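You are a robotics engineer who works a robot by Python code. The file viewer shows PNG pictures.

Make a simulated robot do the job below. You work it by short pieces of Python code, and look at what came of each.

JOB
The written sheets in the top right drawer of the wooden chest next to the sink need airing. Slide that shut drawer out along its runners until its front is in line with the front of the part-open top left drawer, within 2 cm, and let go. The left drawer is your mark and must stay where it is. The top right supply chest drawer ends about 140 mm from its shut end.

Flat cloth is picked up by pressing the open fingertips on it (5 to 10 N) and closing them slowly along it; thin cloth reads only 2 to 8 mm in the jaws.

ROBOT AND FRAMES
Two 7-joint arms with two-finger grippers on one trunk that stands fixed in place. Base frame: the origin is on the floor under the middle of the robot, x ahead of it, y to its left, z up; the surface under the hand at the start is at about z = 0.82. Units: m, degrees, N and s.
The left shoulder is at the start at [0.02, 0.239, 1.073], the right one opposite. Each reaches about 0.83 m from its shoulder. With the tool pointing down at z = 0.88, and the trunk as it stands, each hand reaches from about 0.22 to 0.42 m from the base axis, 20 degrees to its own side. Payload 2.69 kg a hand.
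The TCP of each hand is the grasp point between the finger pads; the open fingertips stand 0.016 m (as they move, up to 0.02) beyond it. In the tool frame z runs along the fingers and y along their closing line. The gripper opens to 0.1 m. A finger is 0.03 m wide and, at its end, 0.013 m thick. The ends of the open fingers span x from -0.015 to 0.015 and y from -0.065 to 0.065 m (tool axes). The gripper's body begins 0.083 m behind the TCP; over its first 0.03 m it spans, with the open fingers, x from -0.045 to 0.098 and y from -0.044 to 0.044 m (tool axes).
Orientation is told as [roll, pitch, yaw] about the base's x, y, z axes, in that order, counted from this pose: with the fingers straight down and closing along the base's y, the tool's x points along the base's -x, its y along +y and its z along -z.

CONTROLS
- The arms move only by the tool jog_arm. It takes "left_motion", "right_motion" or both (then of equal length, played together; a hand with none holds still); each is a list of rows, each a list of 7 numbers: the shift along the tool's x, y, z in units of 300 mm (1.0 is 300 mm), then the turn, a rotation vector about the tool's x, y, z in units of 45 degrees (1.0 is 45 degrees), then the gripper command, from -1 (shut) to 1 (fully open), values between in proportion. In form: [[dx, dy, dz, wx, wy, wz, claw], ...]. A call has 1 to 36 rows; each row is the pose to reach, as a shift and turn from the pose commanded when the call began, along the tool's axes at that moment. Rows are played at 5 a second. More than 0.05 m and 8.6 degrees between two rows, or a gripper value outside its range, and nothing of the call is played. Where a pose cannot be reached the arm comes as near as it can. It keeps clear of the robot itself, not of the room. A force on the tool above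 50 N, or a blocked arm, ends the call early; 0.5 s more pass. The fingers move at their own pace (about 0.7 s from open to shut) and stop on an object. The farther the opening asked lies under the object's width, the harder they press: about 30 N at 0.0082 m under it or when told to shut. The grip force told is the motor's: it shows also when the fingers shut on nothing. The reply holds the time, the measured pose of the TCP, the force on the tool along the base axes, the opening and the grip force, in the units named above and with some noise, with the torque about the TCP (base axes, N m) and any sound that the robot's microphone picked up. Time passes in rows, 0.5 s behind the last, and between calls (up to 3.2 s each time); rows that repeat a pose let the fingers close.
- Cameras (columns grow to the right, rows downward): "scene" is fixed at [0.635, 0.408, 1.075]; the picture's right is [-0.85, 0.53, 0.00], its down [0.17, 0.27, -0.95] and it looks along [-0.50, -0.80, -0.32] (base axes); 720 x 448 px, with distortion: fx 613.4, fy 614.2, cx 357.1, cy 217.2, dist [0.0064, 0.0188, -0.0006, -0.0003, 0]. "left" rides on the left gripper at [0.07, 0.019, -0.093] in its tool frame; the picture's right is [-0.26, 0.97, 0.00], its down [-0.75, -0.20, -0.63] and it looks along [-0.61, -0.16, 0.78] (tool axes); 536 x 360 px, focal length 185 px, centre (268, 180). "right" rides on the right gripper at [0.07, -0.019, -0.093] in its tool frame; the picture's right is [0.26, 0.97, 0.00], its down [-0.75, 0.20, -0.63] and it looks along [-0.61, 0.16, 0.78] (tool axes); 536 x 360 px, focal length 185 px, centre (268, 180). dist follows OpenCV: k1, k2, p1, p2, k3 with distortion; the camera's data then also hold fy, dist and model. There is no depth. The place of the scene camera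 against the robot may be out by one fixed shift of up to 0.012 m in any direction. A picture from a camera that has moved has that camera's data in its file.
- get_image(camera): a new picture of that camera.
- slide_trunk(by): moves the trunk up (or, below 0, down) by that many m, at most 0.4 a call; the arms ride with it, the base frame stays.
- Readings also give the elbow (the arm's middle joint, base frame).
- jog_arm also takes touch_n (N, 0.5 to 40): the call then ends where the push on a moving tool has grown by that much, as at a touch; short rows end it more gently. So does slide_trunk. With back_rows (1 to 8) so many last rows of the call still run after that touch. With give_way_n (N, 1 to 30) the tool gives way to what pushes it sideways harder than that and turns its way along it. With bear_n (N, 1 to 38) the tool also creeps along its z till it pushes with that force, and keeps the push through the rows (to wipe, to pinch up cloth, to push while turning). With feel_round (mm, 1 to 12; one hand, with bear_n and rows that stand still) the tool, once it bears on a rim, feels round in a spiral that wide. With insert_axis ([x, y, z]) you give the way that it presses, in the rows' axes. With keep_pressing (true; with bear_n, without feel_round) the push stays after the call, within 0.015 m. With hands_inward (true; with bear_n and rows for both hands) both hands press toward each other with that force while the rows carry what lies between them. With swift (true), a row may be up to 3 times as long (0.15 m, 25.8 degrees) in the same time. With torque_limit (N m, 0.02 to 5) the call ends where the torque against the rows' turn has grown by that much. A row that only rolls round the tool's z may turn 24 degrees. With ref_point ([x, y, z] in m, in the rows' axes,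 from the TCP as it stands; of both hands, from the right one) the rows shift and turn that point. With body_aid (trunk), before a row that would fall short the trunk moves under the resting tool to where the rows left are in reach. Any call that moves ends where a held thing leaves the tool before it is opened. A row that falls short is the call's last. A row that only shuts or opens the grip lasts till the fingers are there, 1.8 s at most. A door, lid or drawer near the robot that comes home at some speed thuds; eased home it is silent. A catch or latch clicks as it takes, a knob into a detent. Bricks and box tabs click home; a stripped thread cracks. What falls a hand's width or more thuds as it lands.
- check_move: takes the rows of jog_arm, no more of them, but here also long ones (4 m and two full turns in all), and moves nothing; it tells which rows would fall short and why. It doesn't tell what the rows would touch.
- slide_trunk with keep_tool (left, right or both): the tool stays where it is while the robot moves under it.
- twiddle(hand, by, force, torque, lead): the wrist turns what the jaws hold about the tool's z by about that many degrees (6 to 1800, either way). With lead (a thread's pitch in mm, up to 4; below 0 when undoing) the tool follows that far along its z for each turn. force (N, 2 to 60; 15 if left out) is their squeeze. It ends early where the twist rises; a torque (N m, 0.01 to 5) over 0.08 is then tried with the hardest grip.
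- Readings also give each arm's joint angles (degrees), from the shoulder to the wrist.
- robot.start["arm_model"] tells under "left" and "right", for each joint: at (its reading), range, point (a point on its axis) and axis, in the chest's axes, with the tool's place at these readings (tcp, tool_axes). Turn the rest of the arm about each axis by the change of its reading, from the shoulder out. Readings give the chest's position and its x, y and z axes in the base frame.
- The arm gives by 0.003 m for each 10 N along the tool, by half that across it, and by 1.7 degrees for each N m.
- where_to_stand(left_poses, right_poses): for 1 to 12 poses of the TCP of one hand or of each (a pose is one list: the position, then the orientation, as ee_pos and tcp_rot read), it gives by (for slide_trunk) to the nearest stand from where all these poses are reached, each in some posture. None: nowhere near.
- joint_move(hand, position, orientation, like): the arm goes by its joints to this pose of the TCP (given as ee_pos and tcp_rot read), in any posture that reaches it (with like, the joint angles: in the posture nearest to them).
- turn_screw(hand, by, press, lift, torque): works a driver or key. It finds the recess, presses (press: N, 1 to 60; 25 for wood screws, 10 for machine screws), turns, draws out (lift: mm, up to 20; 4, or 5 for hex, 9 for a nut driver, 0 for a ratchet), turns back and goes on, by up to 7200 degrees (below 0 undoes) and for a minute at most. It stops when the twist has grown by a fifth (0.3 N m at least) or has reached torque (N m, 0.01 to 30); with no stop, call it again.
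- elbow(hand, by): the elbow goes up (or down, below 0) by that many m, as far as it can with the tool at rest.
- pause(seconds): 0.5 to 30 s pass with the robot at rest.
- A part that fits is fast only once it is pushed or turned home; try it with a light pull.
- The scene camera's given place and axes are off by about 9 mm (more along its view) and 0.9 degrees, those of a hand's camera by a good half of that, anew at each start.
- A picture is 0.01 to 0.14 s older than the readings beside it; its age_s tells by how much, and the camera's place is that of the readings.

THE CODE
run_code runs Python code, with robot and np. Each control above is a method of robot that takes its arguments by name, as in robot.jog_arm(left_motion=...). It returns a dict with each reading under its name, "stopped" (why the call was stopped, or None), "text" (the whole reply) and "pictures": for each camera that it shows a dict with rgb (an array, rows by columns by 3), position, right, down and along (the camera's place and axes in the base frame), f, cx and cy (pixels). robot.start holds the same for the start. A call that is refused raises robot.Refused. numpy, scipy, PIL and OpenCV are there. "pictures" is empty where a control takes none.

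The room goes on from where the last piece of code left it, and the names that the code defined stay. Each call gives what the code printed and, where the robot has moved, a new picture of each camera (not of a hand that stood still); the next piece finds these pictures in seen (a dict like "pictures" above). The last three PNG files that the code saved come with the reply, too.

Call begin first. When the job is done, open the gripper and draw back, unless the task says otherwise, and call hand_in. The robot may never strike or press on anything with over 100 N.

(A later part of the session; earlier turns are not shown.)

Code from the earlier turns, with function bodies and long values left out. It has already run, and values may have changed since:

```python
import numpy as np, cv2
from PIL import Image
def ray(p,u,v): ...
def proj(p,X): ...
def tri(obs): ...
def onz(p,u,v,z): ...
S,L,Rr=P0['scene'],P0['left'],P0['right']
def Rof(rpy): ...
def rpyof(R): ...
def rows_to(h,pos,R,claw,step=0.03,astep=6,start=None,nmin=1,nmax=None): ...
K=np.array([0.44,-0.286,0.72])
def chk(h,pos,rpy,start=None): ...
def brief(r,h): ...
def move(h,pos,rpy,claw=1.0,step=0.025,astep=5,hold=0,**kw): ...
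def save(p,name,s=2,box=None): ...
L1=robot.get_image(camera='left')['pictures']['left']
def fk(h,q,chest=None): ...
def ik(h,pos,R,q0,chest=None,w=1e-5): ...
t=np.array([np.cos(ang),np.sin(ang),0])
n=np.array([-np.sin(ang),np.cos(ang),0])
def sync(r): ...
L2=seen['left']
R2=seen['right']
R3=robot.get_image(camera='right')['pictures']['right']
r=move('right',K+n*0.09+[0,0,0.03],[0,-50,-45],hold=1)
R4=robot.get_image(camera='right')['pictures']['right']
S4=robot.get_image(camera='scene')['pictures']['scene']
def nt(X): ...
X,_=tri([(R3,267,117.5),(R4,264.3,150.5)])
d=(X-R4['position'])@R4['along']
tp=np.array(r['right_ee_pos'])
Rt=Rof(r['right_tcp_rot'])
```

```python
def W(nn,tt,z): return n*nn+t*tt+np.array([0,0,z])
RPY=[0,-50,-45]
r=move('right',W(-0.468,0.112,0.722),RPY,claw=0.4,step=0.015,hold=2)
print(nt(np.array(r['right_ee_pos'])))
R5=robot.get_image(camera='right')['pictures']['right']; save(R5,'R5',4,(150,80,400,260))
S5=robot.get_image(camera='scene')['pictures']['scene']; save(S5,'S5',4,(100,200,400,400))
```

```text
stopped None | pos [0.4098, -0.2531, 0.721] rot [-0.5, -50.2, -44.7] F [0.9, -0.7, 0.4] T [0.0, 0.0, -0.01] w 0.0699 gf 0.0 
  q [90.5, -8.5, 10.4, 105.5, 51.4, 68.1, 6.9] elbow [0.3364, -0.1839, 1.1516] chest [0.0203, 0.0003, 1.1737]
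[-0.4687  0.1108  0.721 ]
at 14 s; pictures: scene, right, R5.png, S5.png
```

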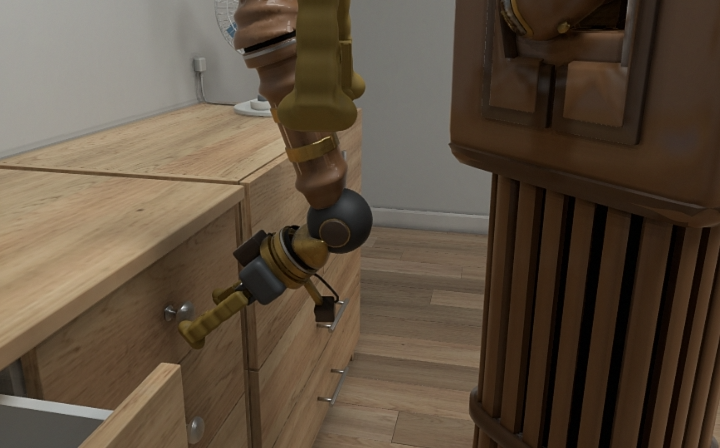

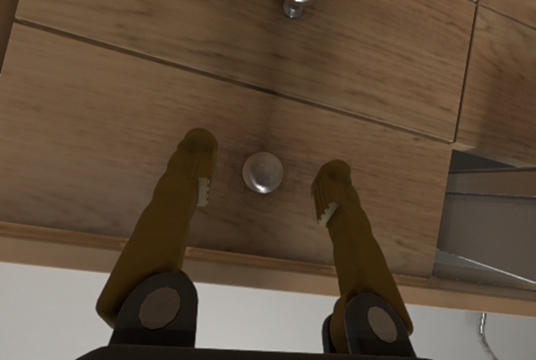

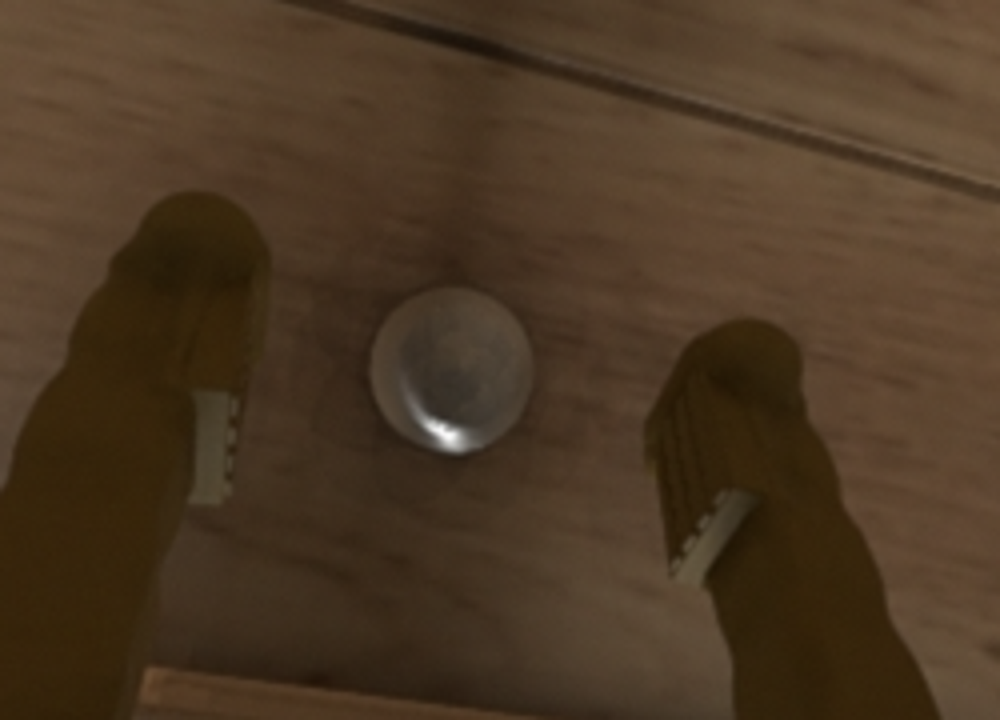

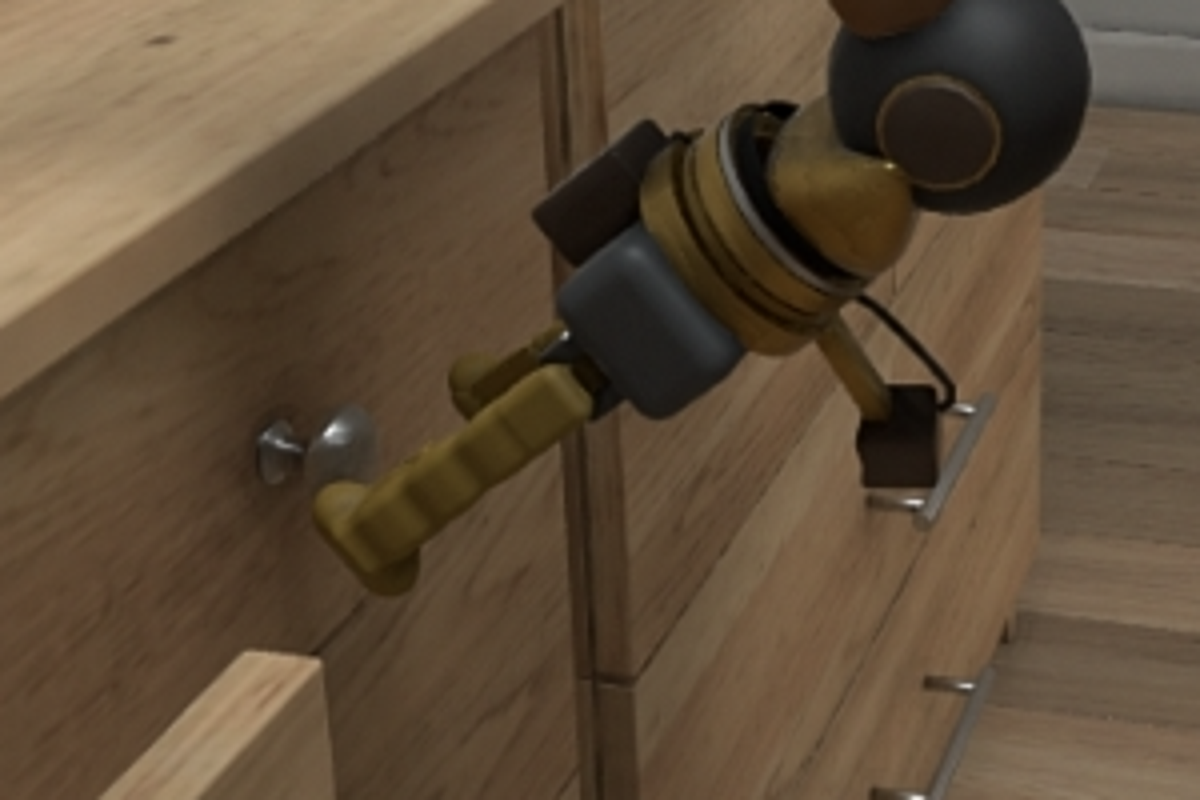

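```python
X,e=tri([(R3,267,117.5),(R4,264.3,150.5),(R5,263.2,172.5)]); print(nt(X),e)
# depth from apparent size
o4,d4=ray(R4,264.3,150.5);o5,d5=ray(R5,263.2,172.5)
print('cam',nt(o4),nt(o5),'diam',41*((X-o5)@R5['along'])/185)
r=move('right',W(-0.505,0.1125,0.718),RPY,claw=0.4,step=0.008,hold=2,touch_n=4)
print(nt(np.array(r['right_ee_pos'])))
R6=robot.get_image(camera='right')['pictures']['right']; save(R6,'R6',4,(150,80,400,260))
S6=robot.get_image(camera='scene')['pictures']['scene']; save(S6,'S6',4,(100,200,400,400))
rows=rows_to('right',W(-0.31,0.1125,0.718),Rof(RPY),-1,step=0.01)
print(robot.check_move(right_motion=rows)['text'])
```

```text
[-0.5084  0.112   0.7173] [0.0008, 0.0007, 0.0007]
cam [-0.3066  0.0892  0.7533] [-0.3509  0.0911  0.728 ] diam 0.03524798453313546
stopped None | pos [0.4362, -0.2779, 0.7187] rot [-0.2, -50.2, -44.7] F [-1.1, 0.2, 1.1] T [-0.03, -0.02, -0.04] w 0.0699 gf 0.0 
  q [90.8, -5.4, 7.9, 101.7, 48.8, 63.9, 4.5] elbow [0.3413, -0.2032, 1.1495] chest [0.0203, 0.0003, 1.1737]
[-0.5049  0.1119  0.7187]
every row is in reach
at 17 s; pictures: scene, right, R6.png, S6.png
```

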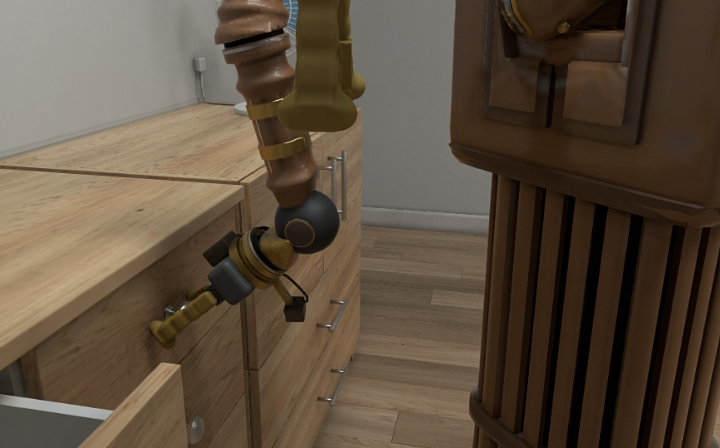

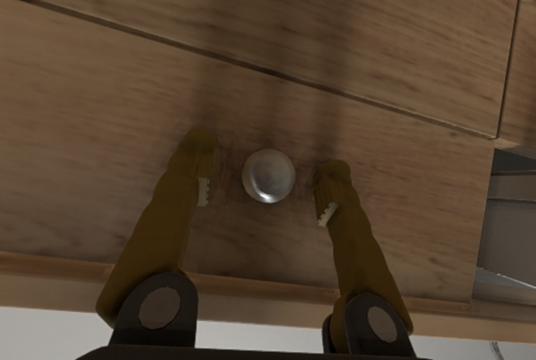

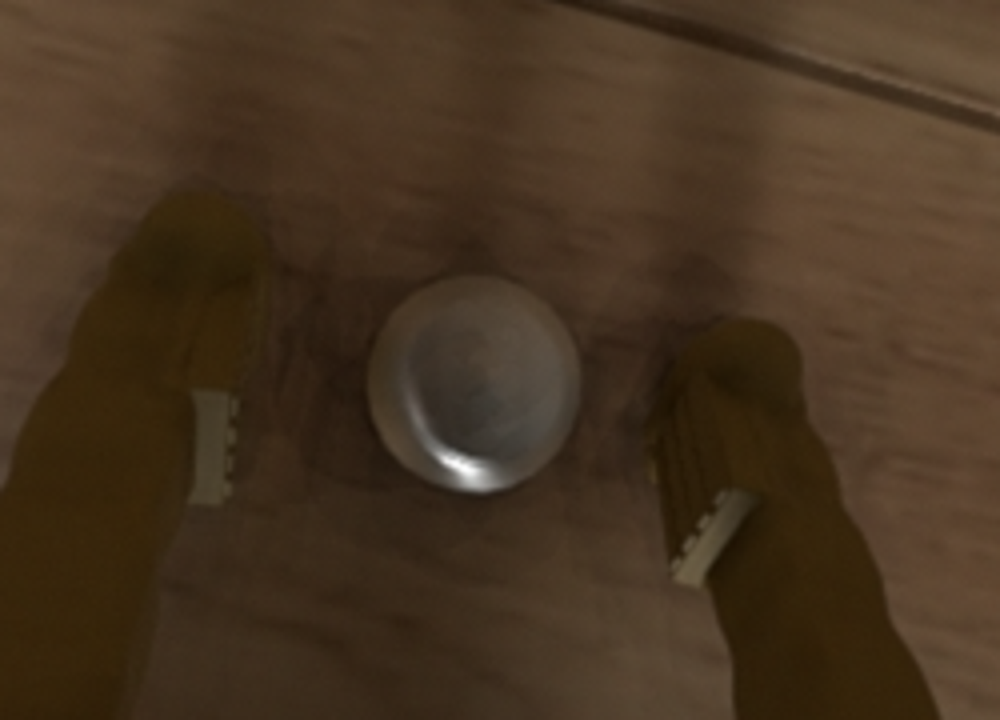

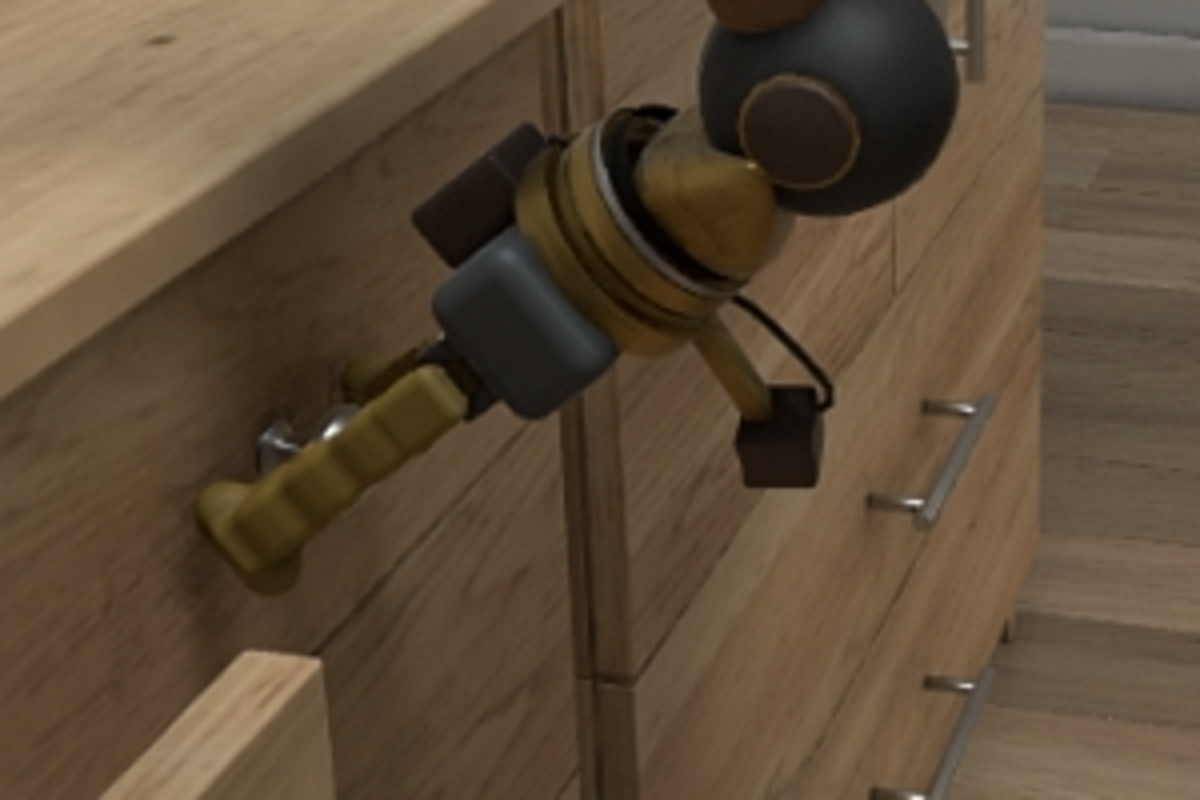

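```python
r=move('right',W(-0.505,0.1137,0.718),RPY,claw=0.0,hold=2)
r=robot.jog_arm(right_motion=[[0,0,0,0,0,0,c] for c in (-0.15,-0.3,-0.45,-0.6,-1,-1,-1)]); brief(r,'right')
g0=np.array(r['right_ee_pos']); print(nt(g0))
R7=robot.get_image(camera='right')['pictures']['right']; save(R7,'R7',4,(150,80,400,260))
```

```text
stopped None | pos [0.4348, -0.2787, 0.7179] rot [-0.3, -50.1, -44.8] F [-0.4, -0.4, 0.0] T [-0.04, -0.01, 0.01] w 0.0499 gf 0.1 
  q [90.8, -5.5, 7.9, 101.9, 48.8, 63.9, 4.5] elbow [0.3415, -0.2025, 1.1508] chest [0.0203, 0.0003, 1.1737]
stopped None | pos [0.4345, -0.2781, 0.7187] rot [-0.4, -50.0, -44.7] F [-1.0, -3.7, -0.3] T [-0.01, -0.03, 0.01] w 0.0318 gf 28.7 
  q [91.0, -5.4, 7.9, 101.9, 48.8, 63.7, 4.4] elbow [0.3375, -0.206, 1.1516] chest [0.0202, 0.0001, 1.1737]
[-0.5039  0.1106  0.7187]
at 20 s; pictures: scene, right, R7.png
```

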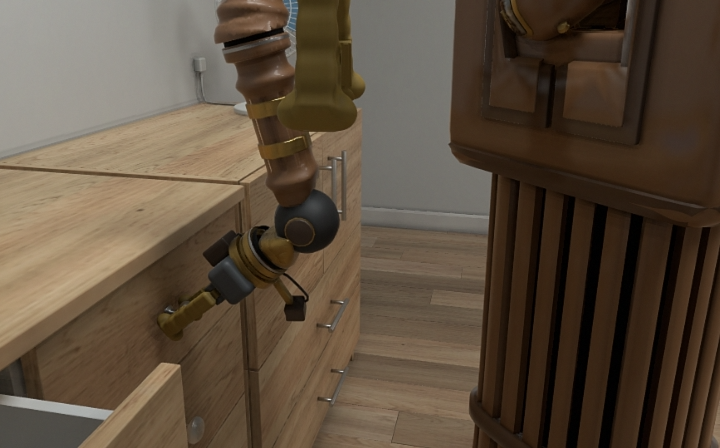

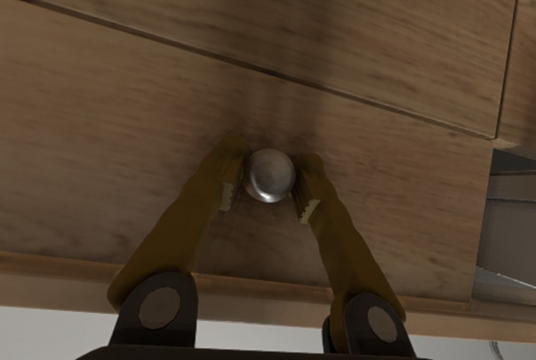

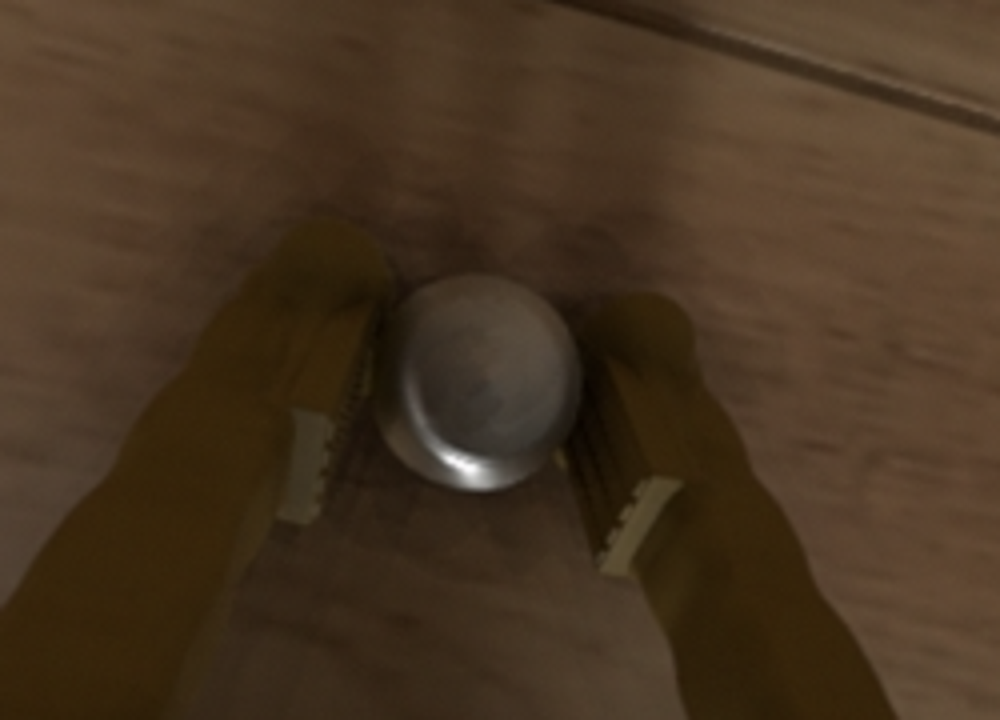

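```python
r=move('right',W(-0.475,0.1132,0.718),RPY,claw=-1,step=0.003,hold=2,touch_n=22)
print(r['text'].split('trunk travel')[0][-400:])
print('moved',nt(np.array(r['right_ee_pos']))-nt(g0),'F ntz',nt(np.array(r['right_ft_force'])))
R8=robot.get_image(camera='right')['pictures']['right']; save(R8,'R8',4,(150,80,400,260))
```

```text
stopped None | pos [0.4193, -0.2619, 0.7174] rot [-0.4, -50.5, -44.7] F [8.8, -8.1, 1.1] T [-0.12, -0.06, 0.02] w 0.0318 gf 28.5 
  q [90.1, -7.6, 9.4, 103.7, 50.4, 67.0, 6.1] elbow [0.3382, -0.1899, 1.1478] chest [0.0206, 0.0004, 1.1747]
ight_ee_pos: [0.4193, -0.2619, 0.7174]
right_tcp_rot: [-0.4, -50.5, -44.7]
right_ft_force: [8.8, -8.1, 1.1]
right_mean force: [8.24, -9.43, 0.71]
right_wrist_torque: [-0.12, -0.06, 0.02]
right_grip_width: 0.0318
right_grip_force: 28.5
right_joint angles: [90.1, -7.6, 9.4, 103.7, 50.4, 67.0, 6.1]
right_elbow: [0.3382, -0.1899, 1.1478]
right joints allow a turn about the tool's z of: [270.0, -50.0]

moved [ 0.0222  0.0007 -0.0013] F ntz [-11.9501   0.495    1.1   ]
at 23 s; pictures: scene, right, R8.png
```

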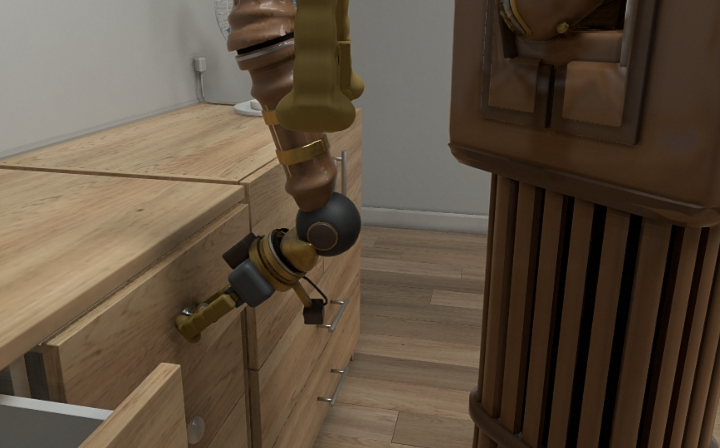

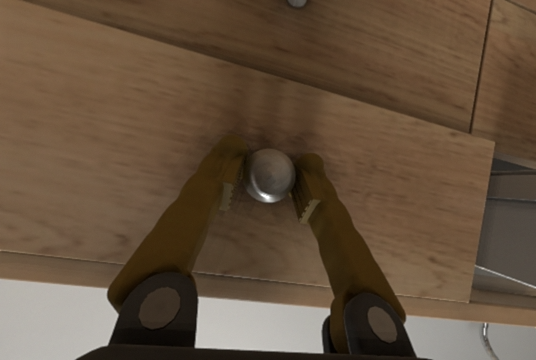

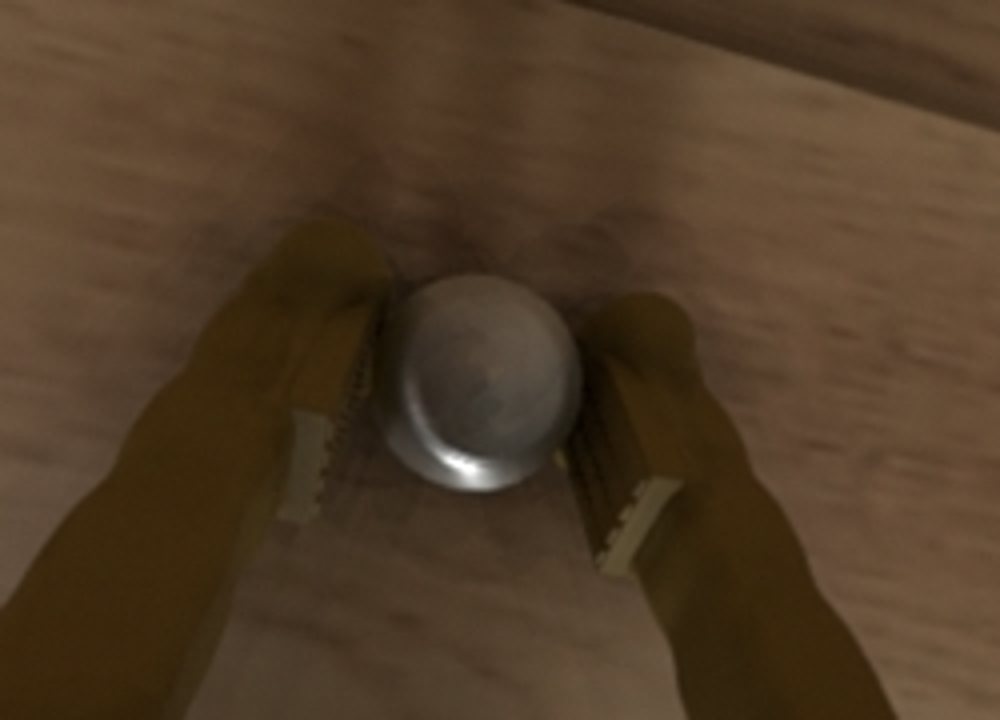

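```python
r=move('right',W(-0.39,0.1132,0.718),RPY,claw=-1,step=0.004,hold=2,touch_n=18)
print('moved',nt(np.array(r['right_ee_pos']))-nt(g0),'F ntz',nt(np.array(r['right_ft_force'])))
L9=robot.get_image(camera='left')['pictures']['left']; save(L9,'L9',2)
```

```text
stopped None | pos [0.3588, -0.2022, 0.7192] rot [-0.4, -50.5, -44.7] F [8.7, -9.4, -0.7] T [-0.11, -0.07, 0.04] w 0.0318 gf 28.0 
  q [86.7, -12.2, 17.8, 108.5, 55.7, 78.6, 9.0] elbow [0.3316, -0.1593, 1.1271] chest [0.0198, -0.0009, 1.1716]
moved [0.1072 0.0001 0.0005] F ntz [-12.7986  -0.495   -0.7   ]
at 28 s; pictures: scene, right, L9.png
```

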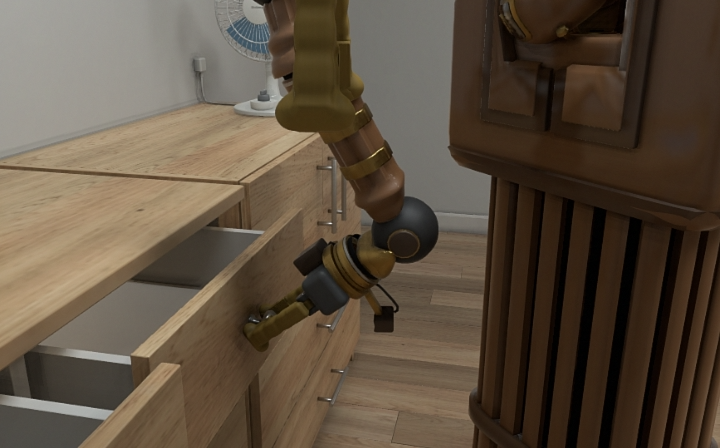

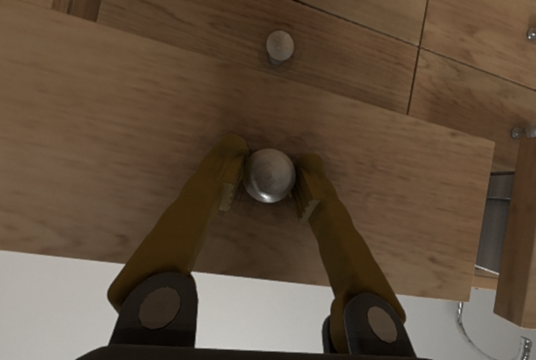

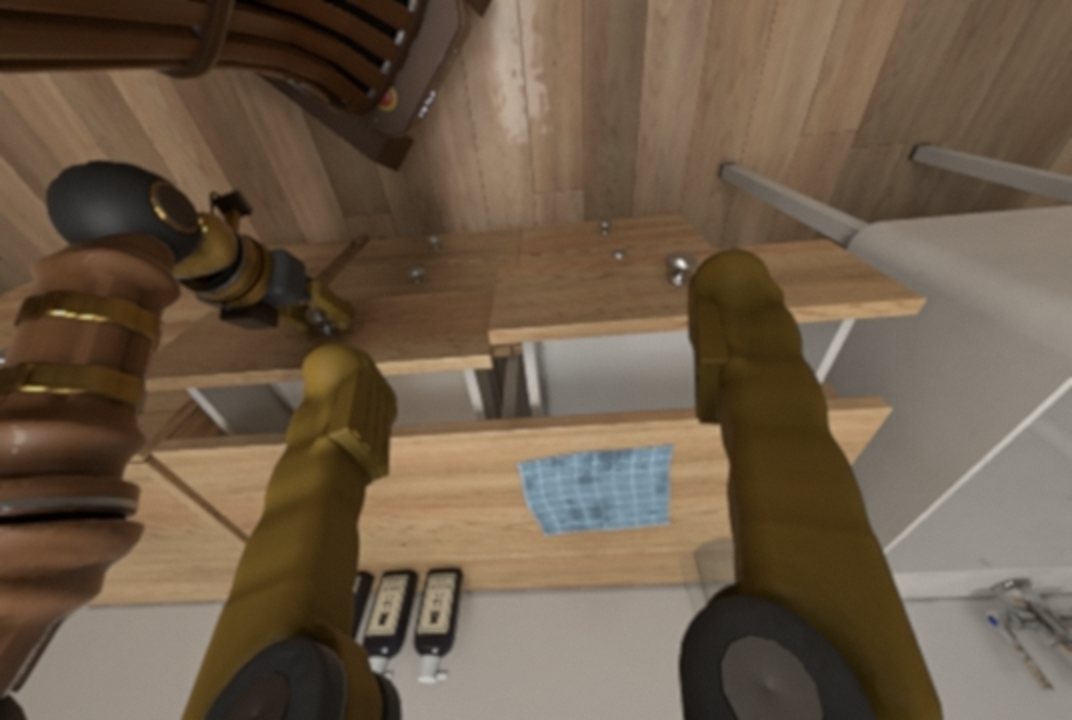

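```python
S9=seen['scene']
a=nt(onz(L9,245,165,0.797)); b=nt(onz(L9,245,177,0.797)); print('left cam',a,b,a-b)
a2=nt(onz(S9,180,366,0.794)); b2=nt(onz(S9,149,358,0.794)); print('scene',a2,b2,a2-b2)
rem=0.141-(nt(np.array(r['right_ee_pos']))-nt(g0))[0]; print('rem by travel',rem)
r=move('right',W(-0.39+0.032,0.1132,0.718),RPY,claw=-1,step=0.003,hold=2,touch_n=18)
print('moved',nt(np.array(r['right_ee_pos']))-nt(g0),'F ntz',nt(np.array(r['right_ft_force'])))
L10=robot.get_image(camera='left')['pictures']['left']; save(L10,'L10',5,(150,110,370,240))
S10=robot.get_image(camera='scene')['pictures']['scene']; save(S10,'S10',3,(0,180,420,448))
```

```text
left cam [-0.3919  0.3286  0.797 ] [-0.4238  0.3232  0.797 ] [0.0318 0.0054 0.    ]
scene [-0.4051  0.3353  0.794 ] [-0.4371  0.3298  0.794 ] [0.0319 0.0055 0.    ]
rem by travel 0.033802611972119284
stopped None | pos [0.335, -0.1782, 0.7185] rot [-0.4, -50.6, -44.7] F [7.7, -9.8, 1.2] T [-0.1, -0.06, -0.01] w 0.0318 gf 28.9 
  q [83.9, -12.0, 22.7, 109.3, 56.5, 85.1, 8.6] elbow [0.3284, -0.1625, 1.1085] chest [0.0212, -0.0004, 1.1703]
moved [ 0.141   0.0003 -0.0002] F ntz [-12.3744  -1.4849   1.2   ]
at 31 s; pictures: scene, right, L10.png, S10.png
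```

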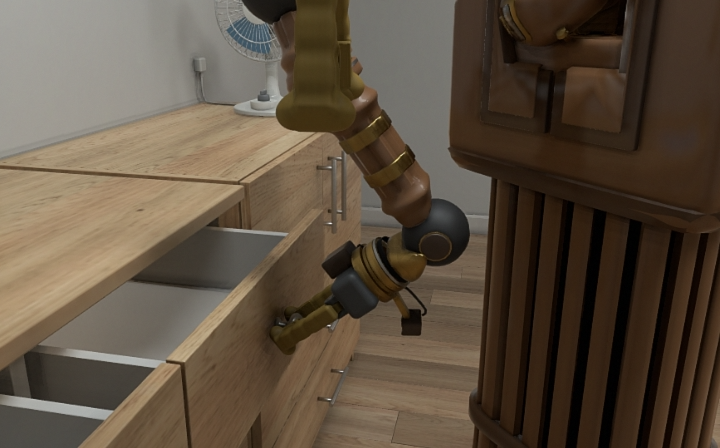

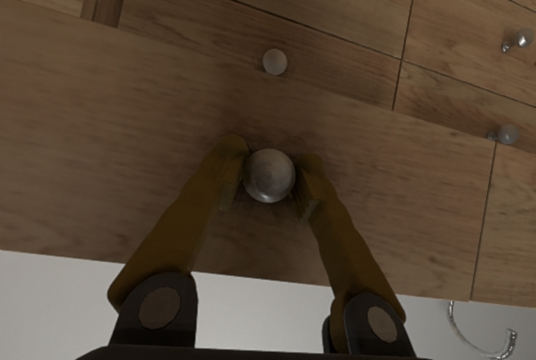

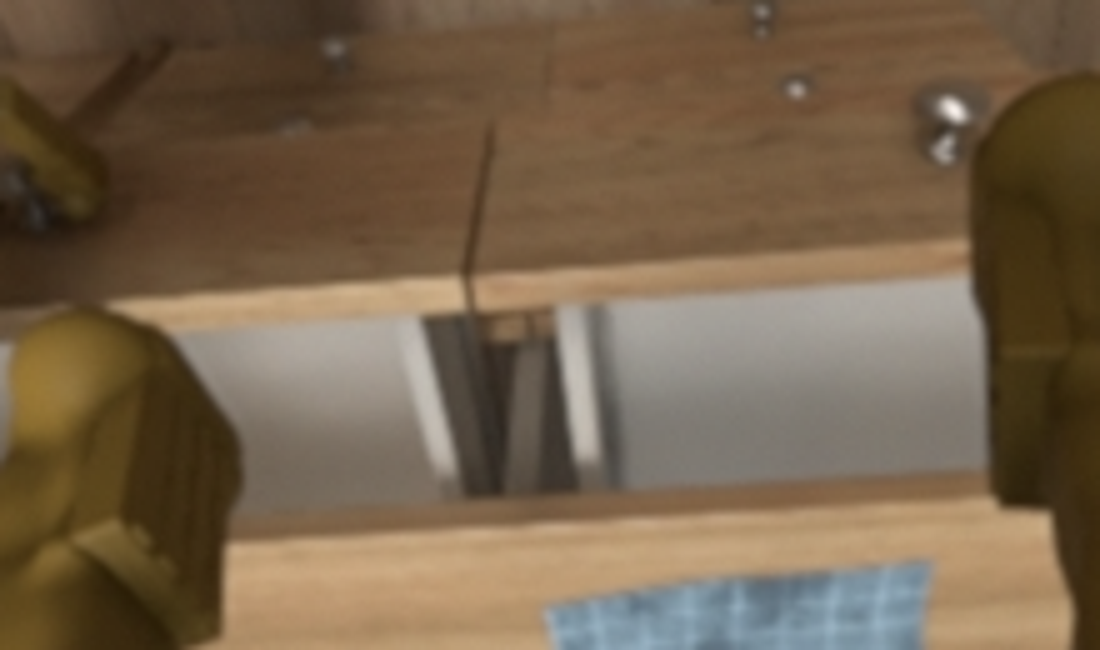

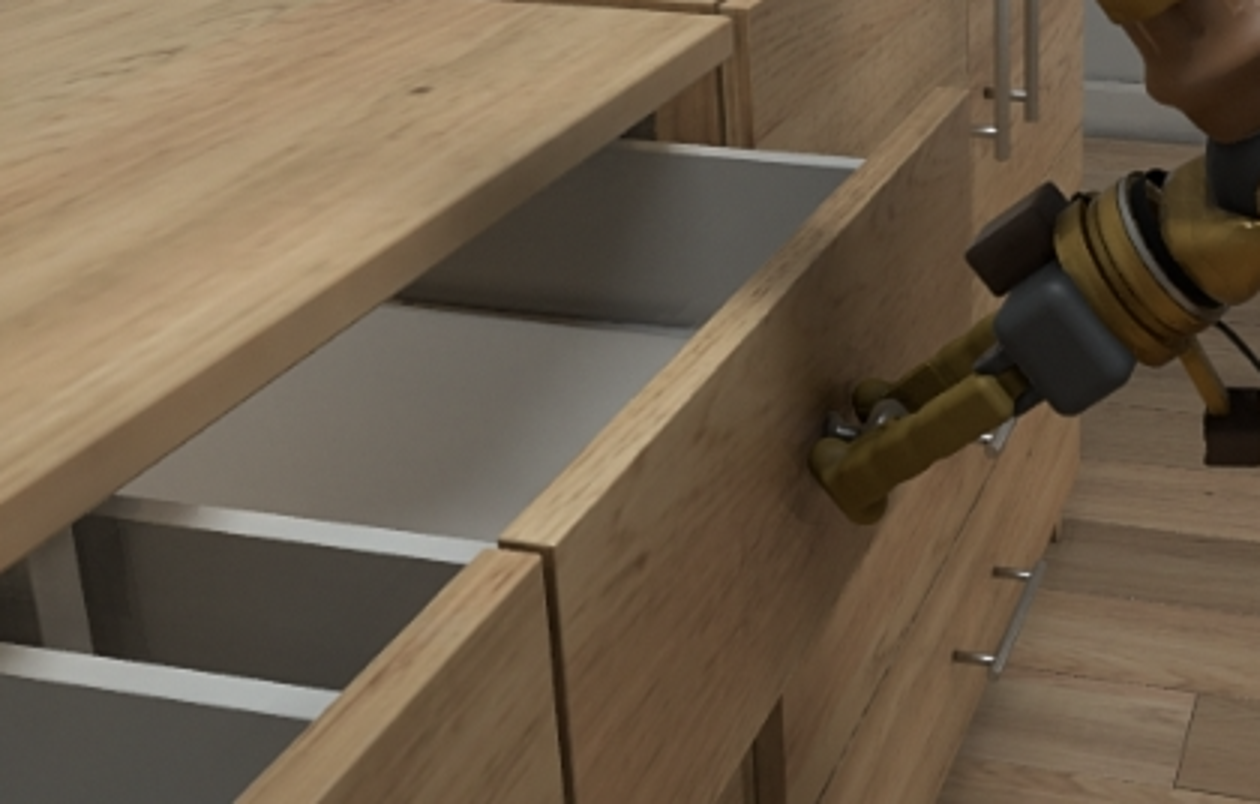

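```python
r=move('right',W(-0.358-0.005,0.1132,0.718),RPY,claw=-1,step=0.002,hold=3)
print('moved',nt(np.array(r['right_ee_pos']))-nt(g0),'F ntz',nt(np.array(r['right_ft_force'])))
r=robot.jog_arm(right_motion=[[0,0,0,0,0,0,c] for c in (-0.45,-0.3,-0.1,0.2,0.4,0.4,0.4)]); brief(r,'right')
print('moved',nt(np.array(r['right_ee_pos']))-nt(g0))
chk('right',list(W(-0.32,0.1132,0.75)),RPY)
chk('right',list(W(-0.32,0.1132,0.90)),[0,-25,-45])
```

```text
stopped None | pos [0.335, -0.1782, 0.7186] rot [-0.3, -50.0, -44.9] F [1.3, -1.0, 0.0] T [-0.08, -0.06, -0.04] w 0.0318 gf 28.6 
  q [84.3, -11.7, 22.8, 109.6, 56.2, 84.4, 8.5] elbow [0.3304, -0.1625, 1.115] chest [0.0207, 0.0001, 1.1703]
moved [ 0.141   0.0003 -0.0001] F ntz [-1.6263  0.2121  0.    ]
stopped None | pos [0.335, -0.1789, 0.7194] rot [-0.2, -50.3, -44.7] F [0.8, 0.1, 0.5] T [0.02, -0.05, 0.01] w 0.0696 gf 0.1 
  q [84.1, -11.9, 22.7, 109.6, 56.2, 84.8, 8.7] elbow [0.3282, -0.1609, 1.1127] chest [0.019, -0.0, 1.1699]
moved [ 0.1405 -0.0002  0.0007]
right [np.float64(0.30631865761001237), np.float64(-0.14622968234937805), np.float64(0.75)] [0, -50, -45] 2 every row is in reach
right [np.float64(0.30631865761001237), np.float64(-0.14622968234937805), np.float64(0.9)] [0, -25, -45] 7 every row is in reach
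at 34 s; pictures: scene, right
```

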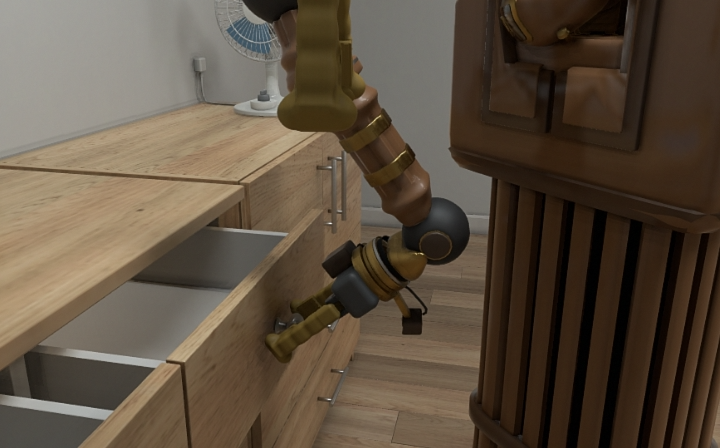

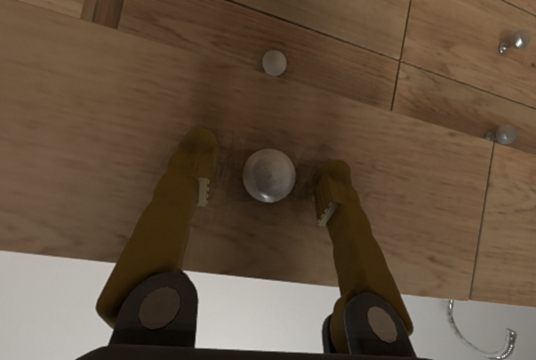

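```python
r=move('right',W(-0.325,0.1132,0.75),RPY,claw=0.4,step=0.008,hold=1,touch_n=6)
if r['stopped'] is None:
    r=move('right',W(-0.325,0.1132,0.92),[0,-20,-45],claw=1.0,step=0.015,astep=3,hold=1)
r=robot.pause(seconds=4); brief(r,'right')
S11=robot.get_image(camera='scene')['pictures']['scene']; save(S11,'S11',3,(0,180,420,448))
L11=robot.get_image(camera='left')['pictures']['left']; save(L11,'L11',2)
A=Image.fromarray(S['rgb']).crop((70,340,230,448)).resize((640,432),Image.BICUBIC)
B=Image.fromarray(S11['rgb']).crop((70,340,230,448)).resize((640,432),Image.BICUBIC)
C=Image.new('RGB',(1280,432));C.paste(A,(0,0));C.paste(B,(640,0));C.save('cmp.png')
```

```text
stopped None | pos [0.308, -0.1518, 0.7492] rot [-0.2, -50.2, -44.7] F [-0.1, -0.1, 0.4] T [0.0, 0.01, 0.02] w 0.0696 gf 0.0 
  q [83.8, -11.8, 29.7, 114.0, 58.6, 92.9, 9.0] elbow [0.3274, -0.1601, 1.1151] chest [0.0206, 0.0008, 1.1736]
stopped None | pos [0.3068, -0.1507, 0.9198] rot [-0.2, -20.3, -44.6] F [0.9, -0.6, 0.3] T [-0.03, -0.01, 0.01] w 0.0997 gf 0.0 
  q [118.6, 19.1, 50.1, 140.8, 77.3, 70.5, -17.4] elbow [0.3046, -0.3228, 1.3074] chest [0.02, 0.0002, 1.173]
stopped None | pos [0.3068, -0.1507, 0.9197] rot [-0.2, -20.3, -44.6] F [0.3, -0.2, 0.4] T [0.0, -0.02, -0.03] w 0.0997 gf 0.0 
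  q [118.6, 19.1, 50.1, 140.9, 77.2, 70.5, -17.4] elbow [0.3046, -0.3228, 1.3074] chest [0.02, 0.0002, 1.173]
at 44 s; pictures: scene, right, S11.png, L11.png, cmp.png
```

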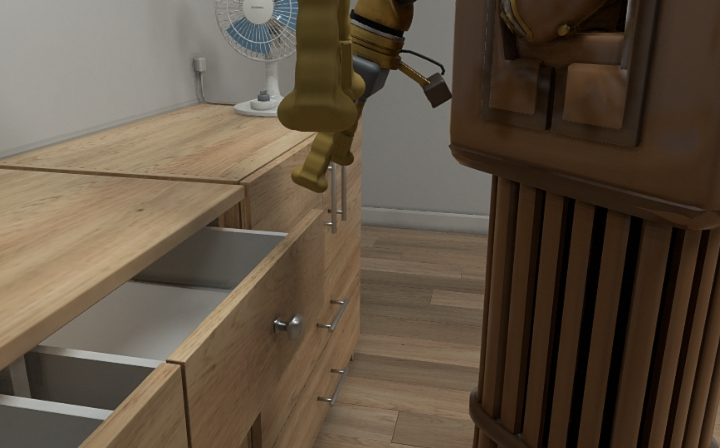

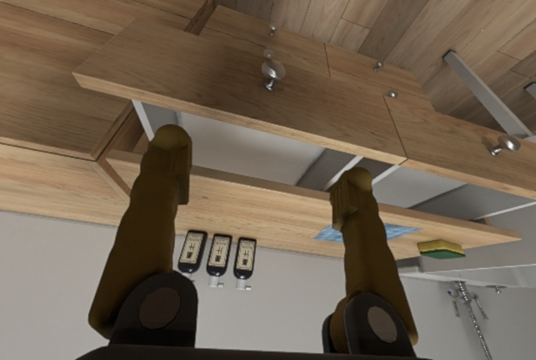

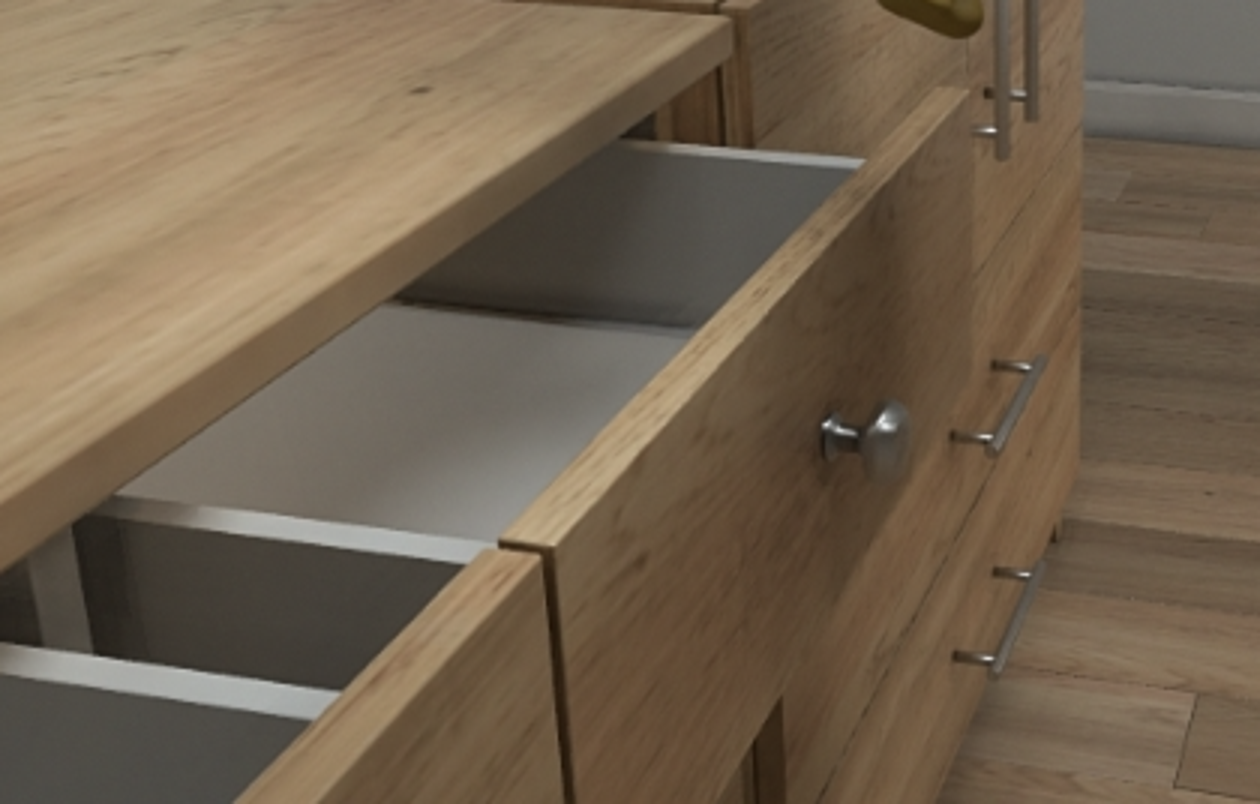

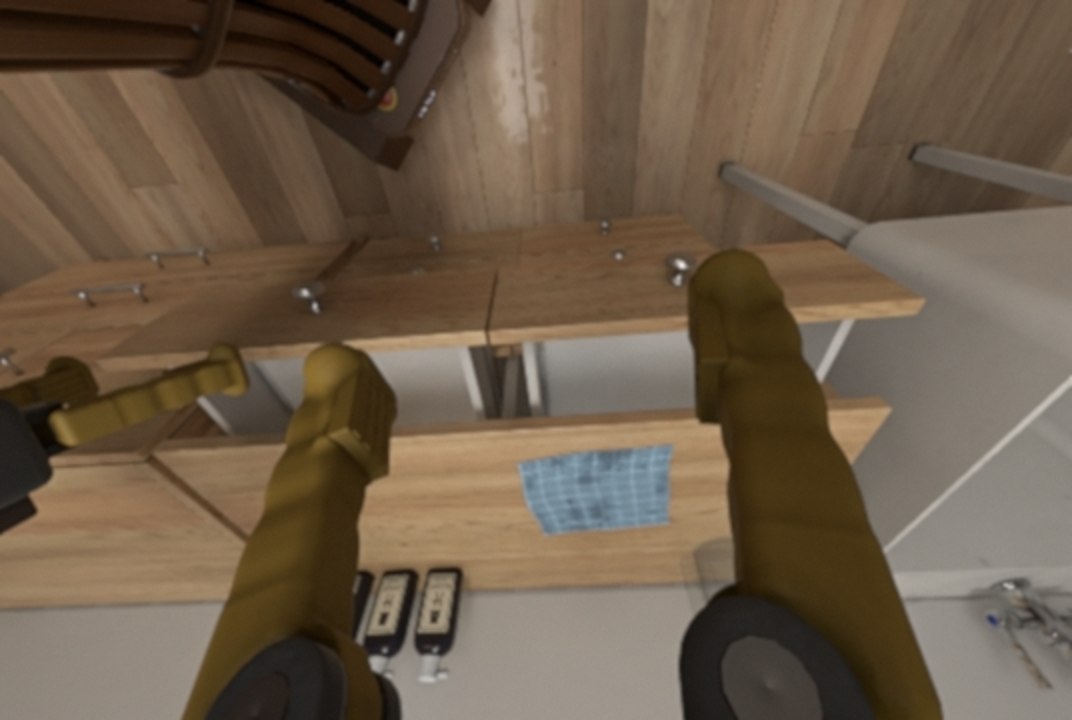

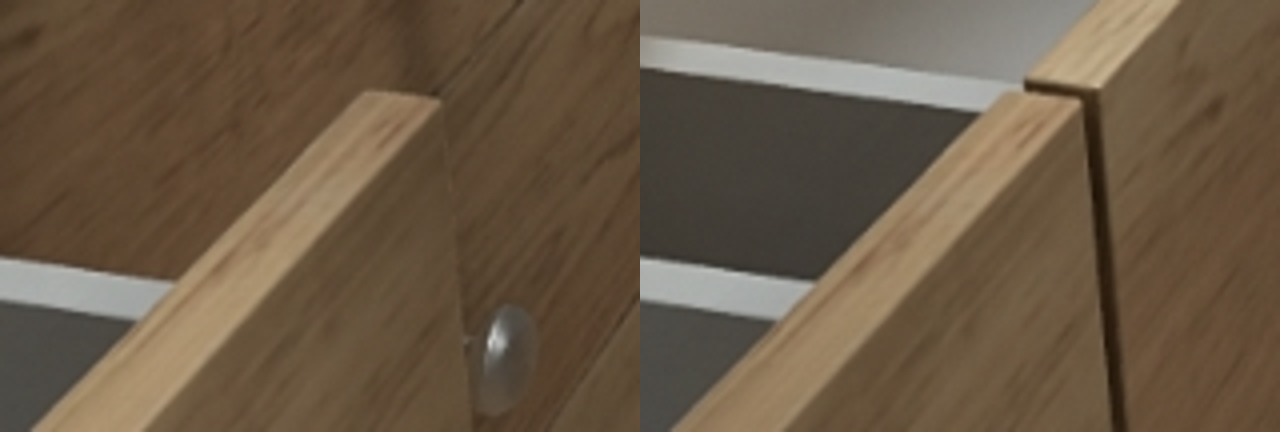

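Request:
hand_in()

```text
Handed in.
```

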